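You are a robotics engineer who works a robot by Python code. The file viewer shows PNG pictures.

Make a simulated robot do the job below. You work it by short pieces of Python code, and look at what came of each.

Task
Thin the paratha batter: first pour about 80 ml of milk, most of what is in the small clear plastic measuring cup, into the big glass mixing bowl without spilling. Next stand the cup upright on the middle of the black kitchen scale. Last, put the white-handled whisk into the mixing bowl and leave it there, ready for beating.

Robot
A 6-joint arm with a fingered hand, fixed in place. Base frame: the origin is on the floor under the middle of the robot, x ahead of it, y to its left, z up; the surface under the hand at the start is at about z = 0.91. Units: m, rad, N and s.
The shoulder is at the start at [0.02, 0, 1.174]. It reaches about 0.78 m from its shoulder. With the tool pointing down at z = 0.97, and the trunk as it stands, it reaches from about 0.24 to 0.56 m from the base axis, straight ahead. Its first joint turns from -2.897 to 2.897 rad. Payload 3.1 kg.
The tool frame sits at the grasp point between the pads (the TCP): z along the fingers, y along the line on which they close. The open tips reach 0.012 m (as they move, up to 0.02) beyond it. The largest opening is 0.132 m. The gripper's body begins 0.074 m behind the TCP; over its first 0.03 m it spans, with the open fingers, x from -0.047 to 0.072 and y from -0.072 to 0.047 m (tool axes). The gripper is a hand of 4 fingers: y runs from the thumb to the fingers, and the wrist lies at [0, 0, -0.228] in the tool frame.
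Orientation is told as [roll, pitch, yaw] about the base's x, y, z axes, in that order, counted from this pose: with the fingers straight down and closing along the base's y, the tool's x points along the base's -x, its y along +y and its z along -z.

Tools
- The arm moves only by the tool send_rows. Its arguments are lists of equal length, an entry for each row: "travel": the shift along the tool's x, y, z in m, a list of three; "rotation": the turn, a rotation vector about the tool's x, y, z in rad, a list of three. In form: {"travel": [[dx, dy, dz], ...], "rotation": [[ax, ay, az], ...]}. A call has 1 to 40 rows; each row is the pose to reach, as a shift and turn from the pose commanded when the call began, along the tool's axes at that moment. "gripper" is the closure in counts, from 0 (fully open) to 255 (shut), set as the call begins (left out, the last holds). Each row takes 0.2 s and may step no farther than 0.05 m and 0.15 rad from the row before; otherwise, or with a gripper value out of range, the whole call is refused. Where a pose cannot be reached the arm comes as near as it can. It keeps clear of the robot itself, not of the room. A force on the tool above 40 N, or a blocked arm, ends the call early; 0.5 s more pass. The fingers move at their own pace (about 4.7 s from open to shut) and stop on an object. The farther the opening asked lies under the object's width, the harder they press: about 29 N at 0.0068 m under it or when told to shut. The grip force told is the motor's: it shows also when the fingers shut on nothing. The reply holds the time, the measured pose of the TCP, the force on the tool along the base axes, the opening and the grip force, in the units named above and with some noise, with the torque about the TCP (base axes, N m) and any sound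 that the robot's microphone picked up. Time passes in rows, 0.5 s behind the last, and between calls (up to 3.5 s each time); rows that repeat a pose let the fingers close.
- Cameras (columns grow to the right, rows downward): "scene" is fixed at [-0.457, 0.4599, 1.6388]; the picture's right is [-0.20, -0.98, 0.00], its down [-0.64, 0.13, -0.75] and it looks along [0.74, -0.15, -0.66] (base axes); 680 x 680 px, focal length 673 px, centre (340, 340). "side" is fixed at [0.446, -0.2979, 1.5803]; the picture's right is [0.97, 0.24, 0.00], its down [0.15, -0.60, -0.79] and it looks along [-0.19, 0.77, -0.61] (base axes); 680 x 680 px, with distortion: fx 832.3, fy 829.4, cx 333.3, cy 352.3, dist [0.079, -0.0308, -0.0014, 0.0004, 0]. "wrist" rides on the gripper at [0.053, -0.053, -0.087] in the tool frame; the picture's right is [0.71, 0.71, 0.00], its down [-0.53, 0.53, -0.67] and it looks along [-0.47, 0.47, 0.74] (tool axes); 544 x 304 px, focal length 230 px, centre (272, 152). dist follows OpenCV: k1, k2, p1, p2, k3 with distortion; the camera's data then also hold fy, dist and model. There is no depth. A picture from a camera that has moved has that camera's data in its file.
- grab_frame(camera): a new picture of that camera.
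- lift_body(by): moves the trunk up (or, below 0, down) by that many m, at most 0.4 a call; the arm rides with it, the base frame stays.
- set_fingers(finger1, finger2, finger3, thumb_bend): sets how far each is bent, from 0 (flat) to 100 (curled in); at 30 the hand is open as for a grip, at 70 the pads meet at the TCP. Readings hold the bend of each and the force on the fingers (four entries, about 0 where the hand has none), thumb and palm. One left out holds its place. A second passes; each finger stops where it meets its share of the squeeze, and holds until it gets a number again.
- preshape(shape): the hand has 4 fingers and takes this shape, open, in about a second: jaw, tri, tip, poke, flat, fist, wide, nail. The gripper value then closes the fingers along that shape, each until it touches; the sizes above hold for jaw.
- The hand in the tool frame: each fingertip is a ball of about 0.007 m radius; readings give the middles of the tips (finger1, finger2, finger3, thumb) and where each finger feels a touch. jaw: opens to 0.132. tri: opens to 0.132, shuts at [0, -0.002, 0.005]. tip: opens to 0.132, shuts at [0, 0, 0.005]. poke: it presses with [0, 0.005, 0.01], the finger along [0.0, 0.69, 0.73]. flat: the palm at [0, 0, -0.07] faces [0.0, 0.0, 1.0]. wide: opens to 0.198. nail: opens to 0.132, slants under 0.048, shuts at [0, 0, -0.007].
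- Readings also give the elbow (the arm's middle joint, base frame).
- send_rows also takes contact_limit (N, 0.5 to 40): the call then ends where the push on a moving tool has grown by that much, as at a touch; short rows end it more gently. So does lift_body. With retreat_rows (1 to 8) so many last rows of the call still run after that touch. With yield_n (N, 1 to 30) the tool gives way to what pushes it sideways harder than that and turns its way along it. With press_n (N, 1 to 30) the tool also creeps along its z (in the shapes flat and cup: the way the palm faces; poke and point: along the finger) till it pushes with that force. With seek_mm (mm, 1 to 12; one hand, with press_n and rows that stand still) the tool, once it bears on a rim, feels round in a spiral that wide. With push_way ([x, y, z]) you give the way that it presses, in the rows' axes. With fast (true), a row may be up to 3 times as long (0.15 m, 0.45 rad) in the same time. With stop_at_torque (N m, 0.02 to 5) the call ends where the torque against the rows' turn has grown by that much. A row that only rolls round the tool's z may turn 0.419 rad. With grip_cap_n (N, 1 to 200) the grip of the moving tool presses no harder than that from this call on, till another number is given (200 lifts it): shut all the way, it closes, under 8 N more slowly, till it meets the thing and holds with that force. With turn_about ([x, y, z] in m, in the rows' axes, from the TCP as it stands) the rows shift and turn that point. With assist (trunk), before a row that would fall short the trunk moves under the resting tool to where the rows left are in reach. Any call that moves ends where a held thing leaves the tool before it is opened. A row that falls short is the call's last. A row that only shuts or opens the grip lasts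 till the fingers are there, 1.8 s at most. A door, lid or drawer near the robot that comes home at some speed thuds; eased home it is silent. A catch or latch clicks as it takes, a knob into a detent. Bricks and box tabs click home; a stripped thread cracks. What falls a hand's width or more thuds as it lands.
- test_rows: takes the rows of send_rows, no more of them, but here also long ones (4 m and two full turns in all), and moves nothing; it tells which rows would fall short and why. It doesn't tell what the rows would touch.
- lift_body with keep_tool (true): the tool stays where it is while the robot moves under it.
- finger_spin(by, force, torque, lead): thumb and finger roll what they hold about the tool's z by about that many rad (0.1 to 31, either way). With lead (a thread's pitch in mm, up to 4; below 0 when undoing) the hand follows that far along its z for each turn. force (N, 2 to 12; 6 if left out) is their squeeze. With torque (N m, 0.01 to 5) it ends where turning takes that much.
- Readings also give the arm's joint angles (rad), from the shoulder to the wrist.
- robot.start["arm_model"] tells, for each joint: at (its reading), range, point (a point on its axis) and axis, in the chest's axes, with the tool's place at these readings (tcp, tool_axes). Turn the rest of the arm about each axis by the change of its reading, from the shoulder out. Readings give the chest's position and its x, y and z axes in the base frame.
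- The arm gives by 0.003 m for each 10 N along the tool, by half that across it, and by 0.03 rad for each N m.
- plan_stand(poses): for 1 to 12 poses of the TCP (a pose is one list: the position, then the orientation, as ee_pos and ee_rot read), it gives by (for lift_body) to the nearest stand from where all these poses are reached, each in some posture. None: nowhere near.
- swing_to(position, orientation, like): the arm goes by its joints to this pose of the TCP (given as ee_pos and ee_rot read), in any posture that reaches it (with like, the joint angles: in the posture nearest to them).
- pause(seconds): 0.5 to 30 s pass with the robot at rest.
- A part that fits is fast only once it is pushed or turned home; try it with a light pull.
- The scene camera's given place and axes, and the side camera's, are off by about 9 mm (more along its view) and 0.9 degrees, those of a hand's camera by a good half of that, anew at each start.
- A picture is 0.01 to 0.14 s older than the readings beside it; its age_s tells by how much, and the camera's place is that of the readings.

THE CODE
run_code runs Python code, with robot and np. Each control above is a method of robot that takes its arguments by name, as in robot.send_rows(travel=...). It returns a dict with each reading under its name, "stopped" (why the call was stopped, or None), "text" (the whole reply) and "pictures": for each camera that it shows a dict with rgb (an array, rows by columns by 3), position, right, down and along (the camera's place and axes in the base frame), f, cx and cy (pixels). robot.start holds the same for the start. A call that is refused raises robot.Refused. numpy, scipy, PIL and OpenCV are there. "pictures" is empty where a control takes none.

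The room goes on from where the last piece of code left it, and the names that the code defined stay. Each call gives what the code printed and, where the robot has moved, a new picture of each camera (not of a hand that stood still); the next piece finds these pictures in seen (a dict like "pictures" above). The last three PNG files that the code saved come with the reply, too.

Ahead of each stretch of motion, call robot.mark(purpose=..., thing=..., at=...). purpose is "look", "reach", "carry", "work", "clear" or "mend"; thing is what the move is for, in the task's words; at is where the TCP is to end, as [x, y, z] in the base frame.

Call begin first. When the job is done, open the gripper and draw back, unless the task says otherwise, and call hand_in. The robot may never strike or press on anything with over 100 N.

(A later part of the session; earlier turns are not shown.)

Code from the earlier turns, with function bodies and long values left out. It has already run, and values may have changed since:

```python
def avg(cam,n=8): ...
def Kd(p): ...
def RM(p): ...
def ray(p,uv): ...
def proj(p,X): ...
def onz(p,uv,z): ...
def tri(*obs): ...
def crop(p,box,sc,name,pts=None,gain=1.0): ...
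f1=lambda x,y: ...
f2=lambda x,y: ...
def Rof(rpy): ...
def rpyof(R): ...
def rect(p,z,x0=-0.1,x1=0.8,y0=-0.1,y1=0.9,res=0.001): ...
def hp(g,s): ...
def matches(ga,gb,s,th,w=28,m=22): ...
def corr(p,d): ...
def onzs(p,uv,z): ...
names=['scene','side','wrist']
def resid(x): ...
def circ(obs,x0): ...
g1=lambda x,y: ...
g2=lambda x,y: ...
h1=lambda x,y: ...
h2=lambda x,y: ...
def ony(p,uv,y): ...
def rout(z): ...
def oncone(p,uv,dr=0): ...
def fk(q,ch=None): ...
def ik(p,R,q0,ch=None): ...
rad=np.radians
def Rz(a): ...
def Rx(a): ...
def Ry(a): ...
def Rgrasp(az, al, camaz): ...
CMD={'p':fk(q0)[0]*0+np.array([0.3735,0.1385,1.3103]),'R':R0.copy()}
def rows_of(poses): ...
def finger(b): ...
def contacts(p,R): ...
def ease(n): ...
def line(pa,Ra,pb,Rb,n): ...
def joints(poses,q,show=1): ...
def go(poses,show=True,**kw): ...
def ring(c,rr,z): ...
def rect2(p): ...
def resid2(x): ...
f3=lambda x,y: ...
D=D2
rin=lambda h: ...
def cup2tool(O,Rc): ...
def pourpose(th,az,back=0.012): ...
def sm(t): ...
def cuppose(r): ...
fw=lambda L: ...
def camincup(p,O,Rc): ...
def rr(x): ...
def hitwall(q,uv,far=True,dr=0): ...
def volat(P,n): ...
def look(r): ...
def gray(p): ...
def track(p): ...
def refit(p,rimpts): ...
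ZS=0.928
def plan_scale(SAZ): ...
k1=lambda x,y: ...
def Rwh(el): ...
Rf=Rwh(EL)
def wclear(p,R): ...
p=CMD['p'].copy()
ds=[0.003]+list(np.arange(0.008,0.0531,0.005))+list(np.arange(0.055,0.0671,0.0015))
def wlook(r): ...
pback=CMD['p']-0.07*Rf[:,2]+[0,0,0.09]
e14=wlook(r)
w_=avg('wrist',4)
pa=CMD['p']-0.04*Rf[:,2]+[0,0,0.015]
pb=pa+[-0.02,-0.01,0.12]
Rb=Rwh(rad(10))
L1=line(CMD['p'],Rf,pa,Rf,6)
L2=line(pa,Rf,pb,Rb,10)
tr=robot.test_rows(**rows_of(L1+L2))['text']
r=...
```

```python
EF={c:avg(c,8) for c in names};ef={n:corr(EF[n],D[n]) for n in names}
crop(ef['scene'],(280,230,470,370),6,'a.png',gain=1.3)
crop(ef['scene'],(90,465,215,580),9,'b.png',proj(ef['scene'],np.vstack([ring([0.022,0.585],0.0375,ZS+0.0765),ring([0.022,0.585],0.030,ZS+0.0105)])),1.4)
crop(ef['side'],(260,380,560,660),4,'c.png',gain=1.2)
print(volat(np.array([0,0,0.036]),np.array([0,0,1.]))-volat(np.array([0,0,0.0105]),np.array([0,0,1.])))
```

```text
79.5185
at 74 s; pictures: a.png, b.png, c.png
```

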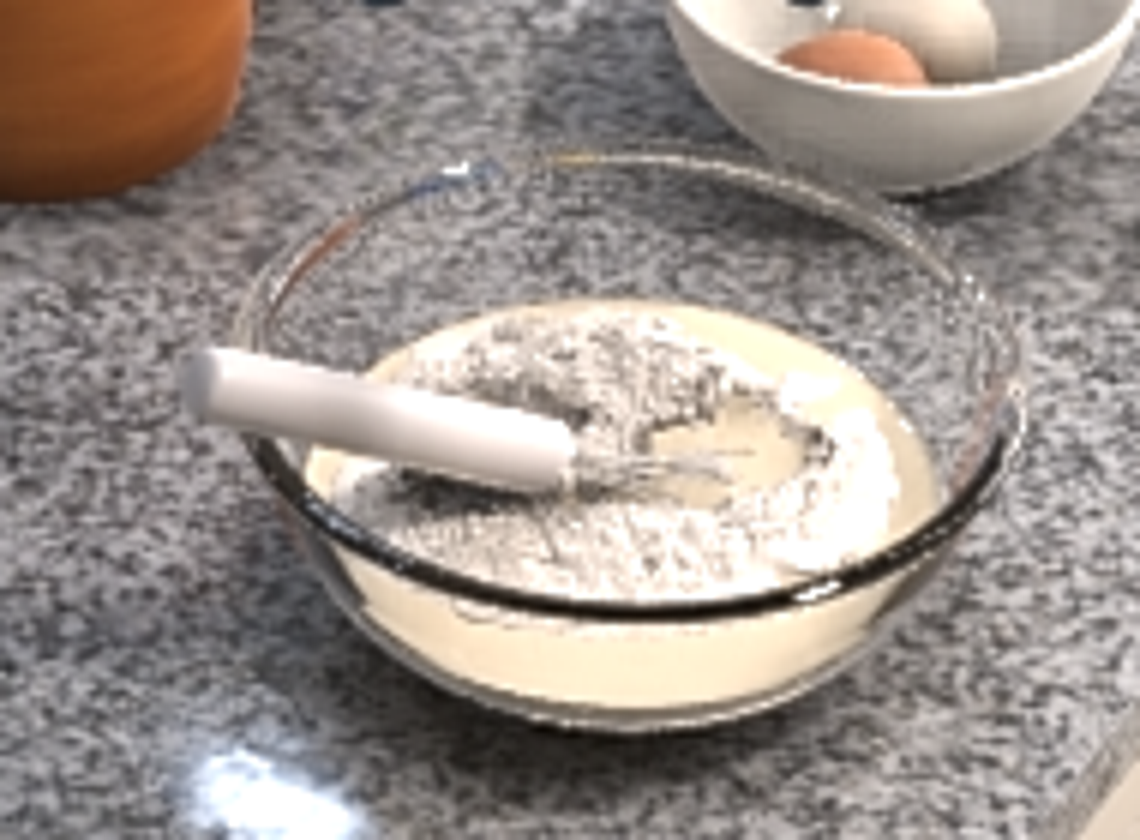

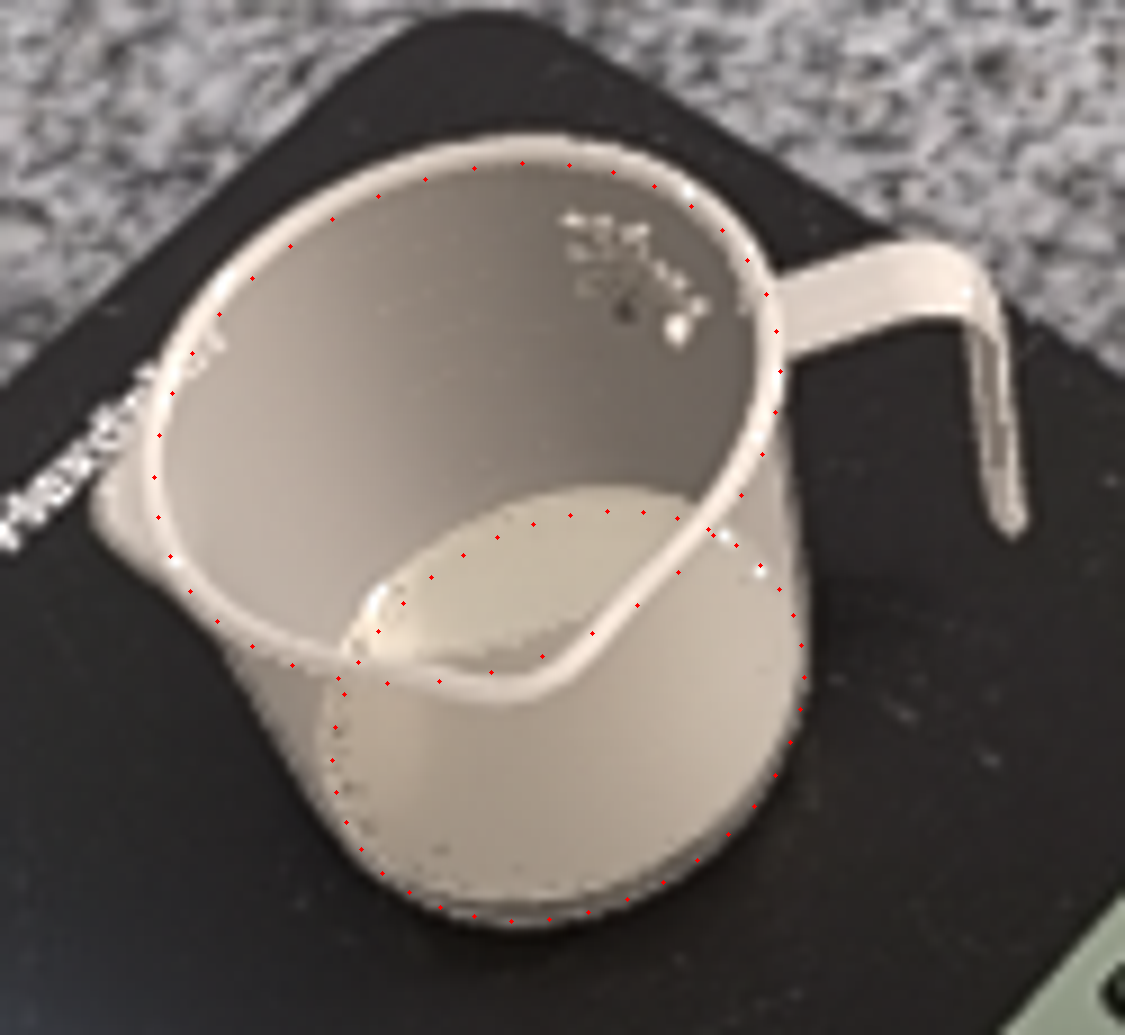

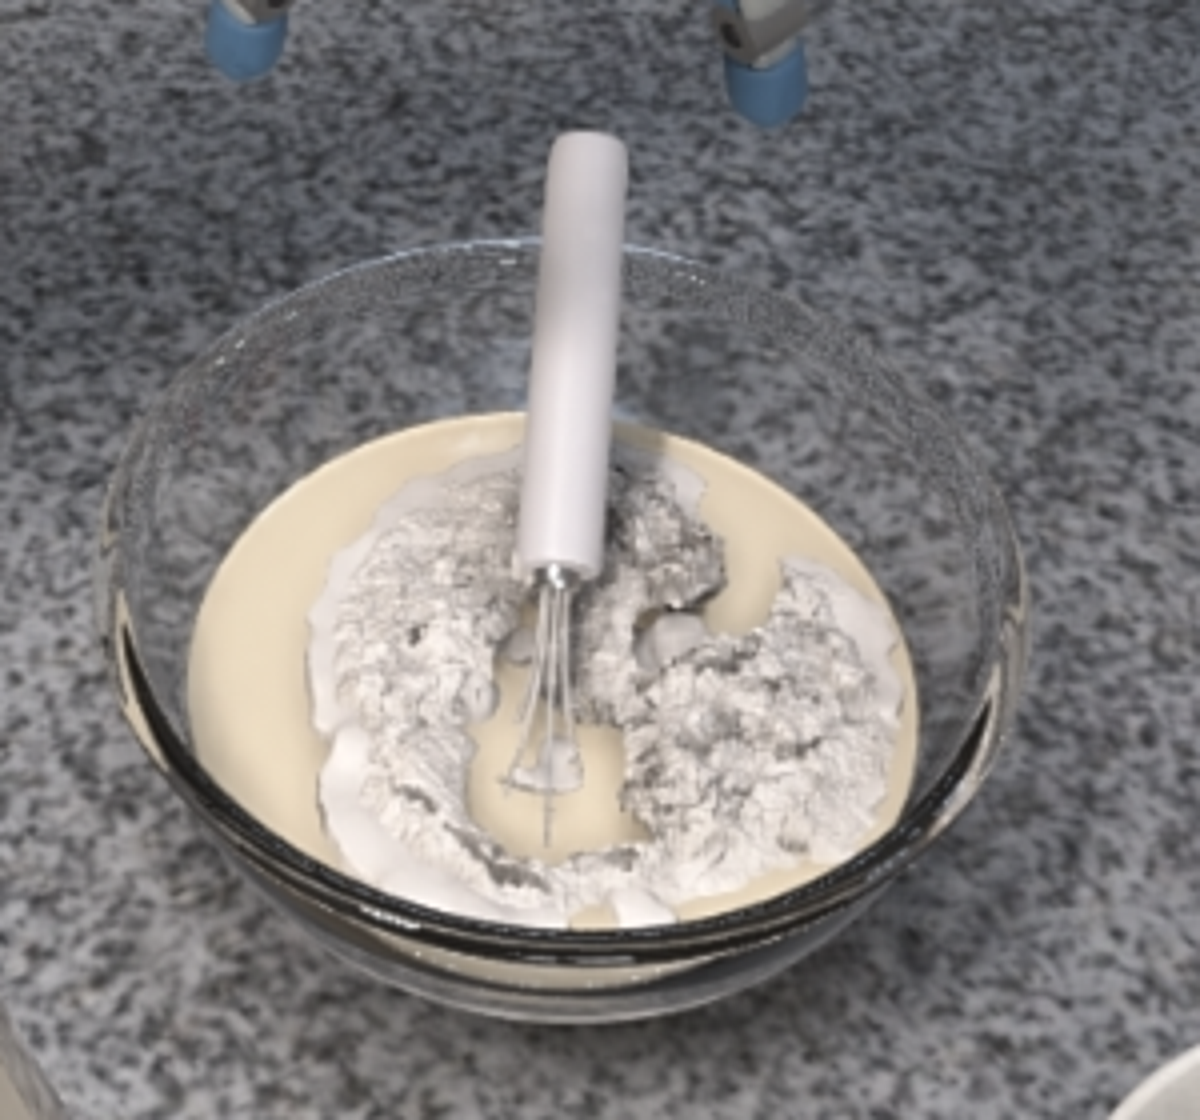

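Request:
hand_in()

```text
Handed in.
```

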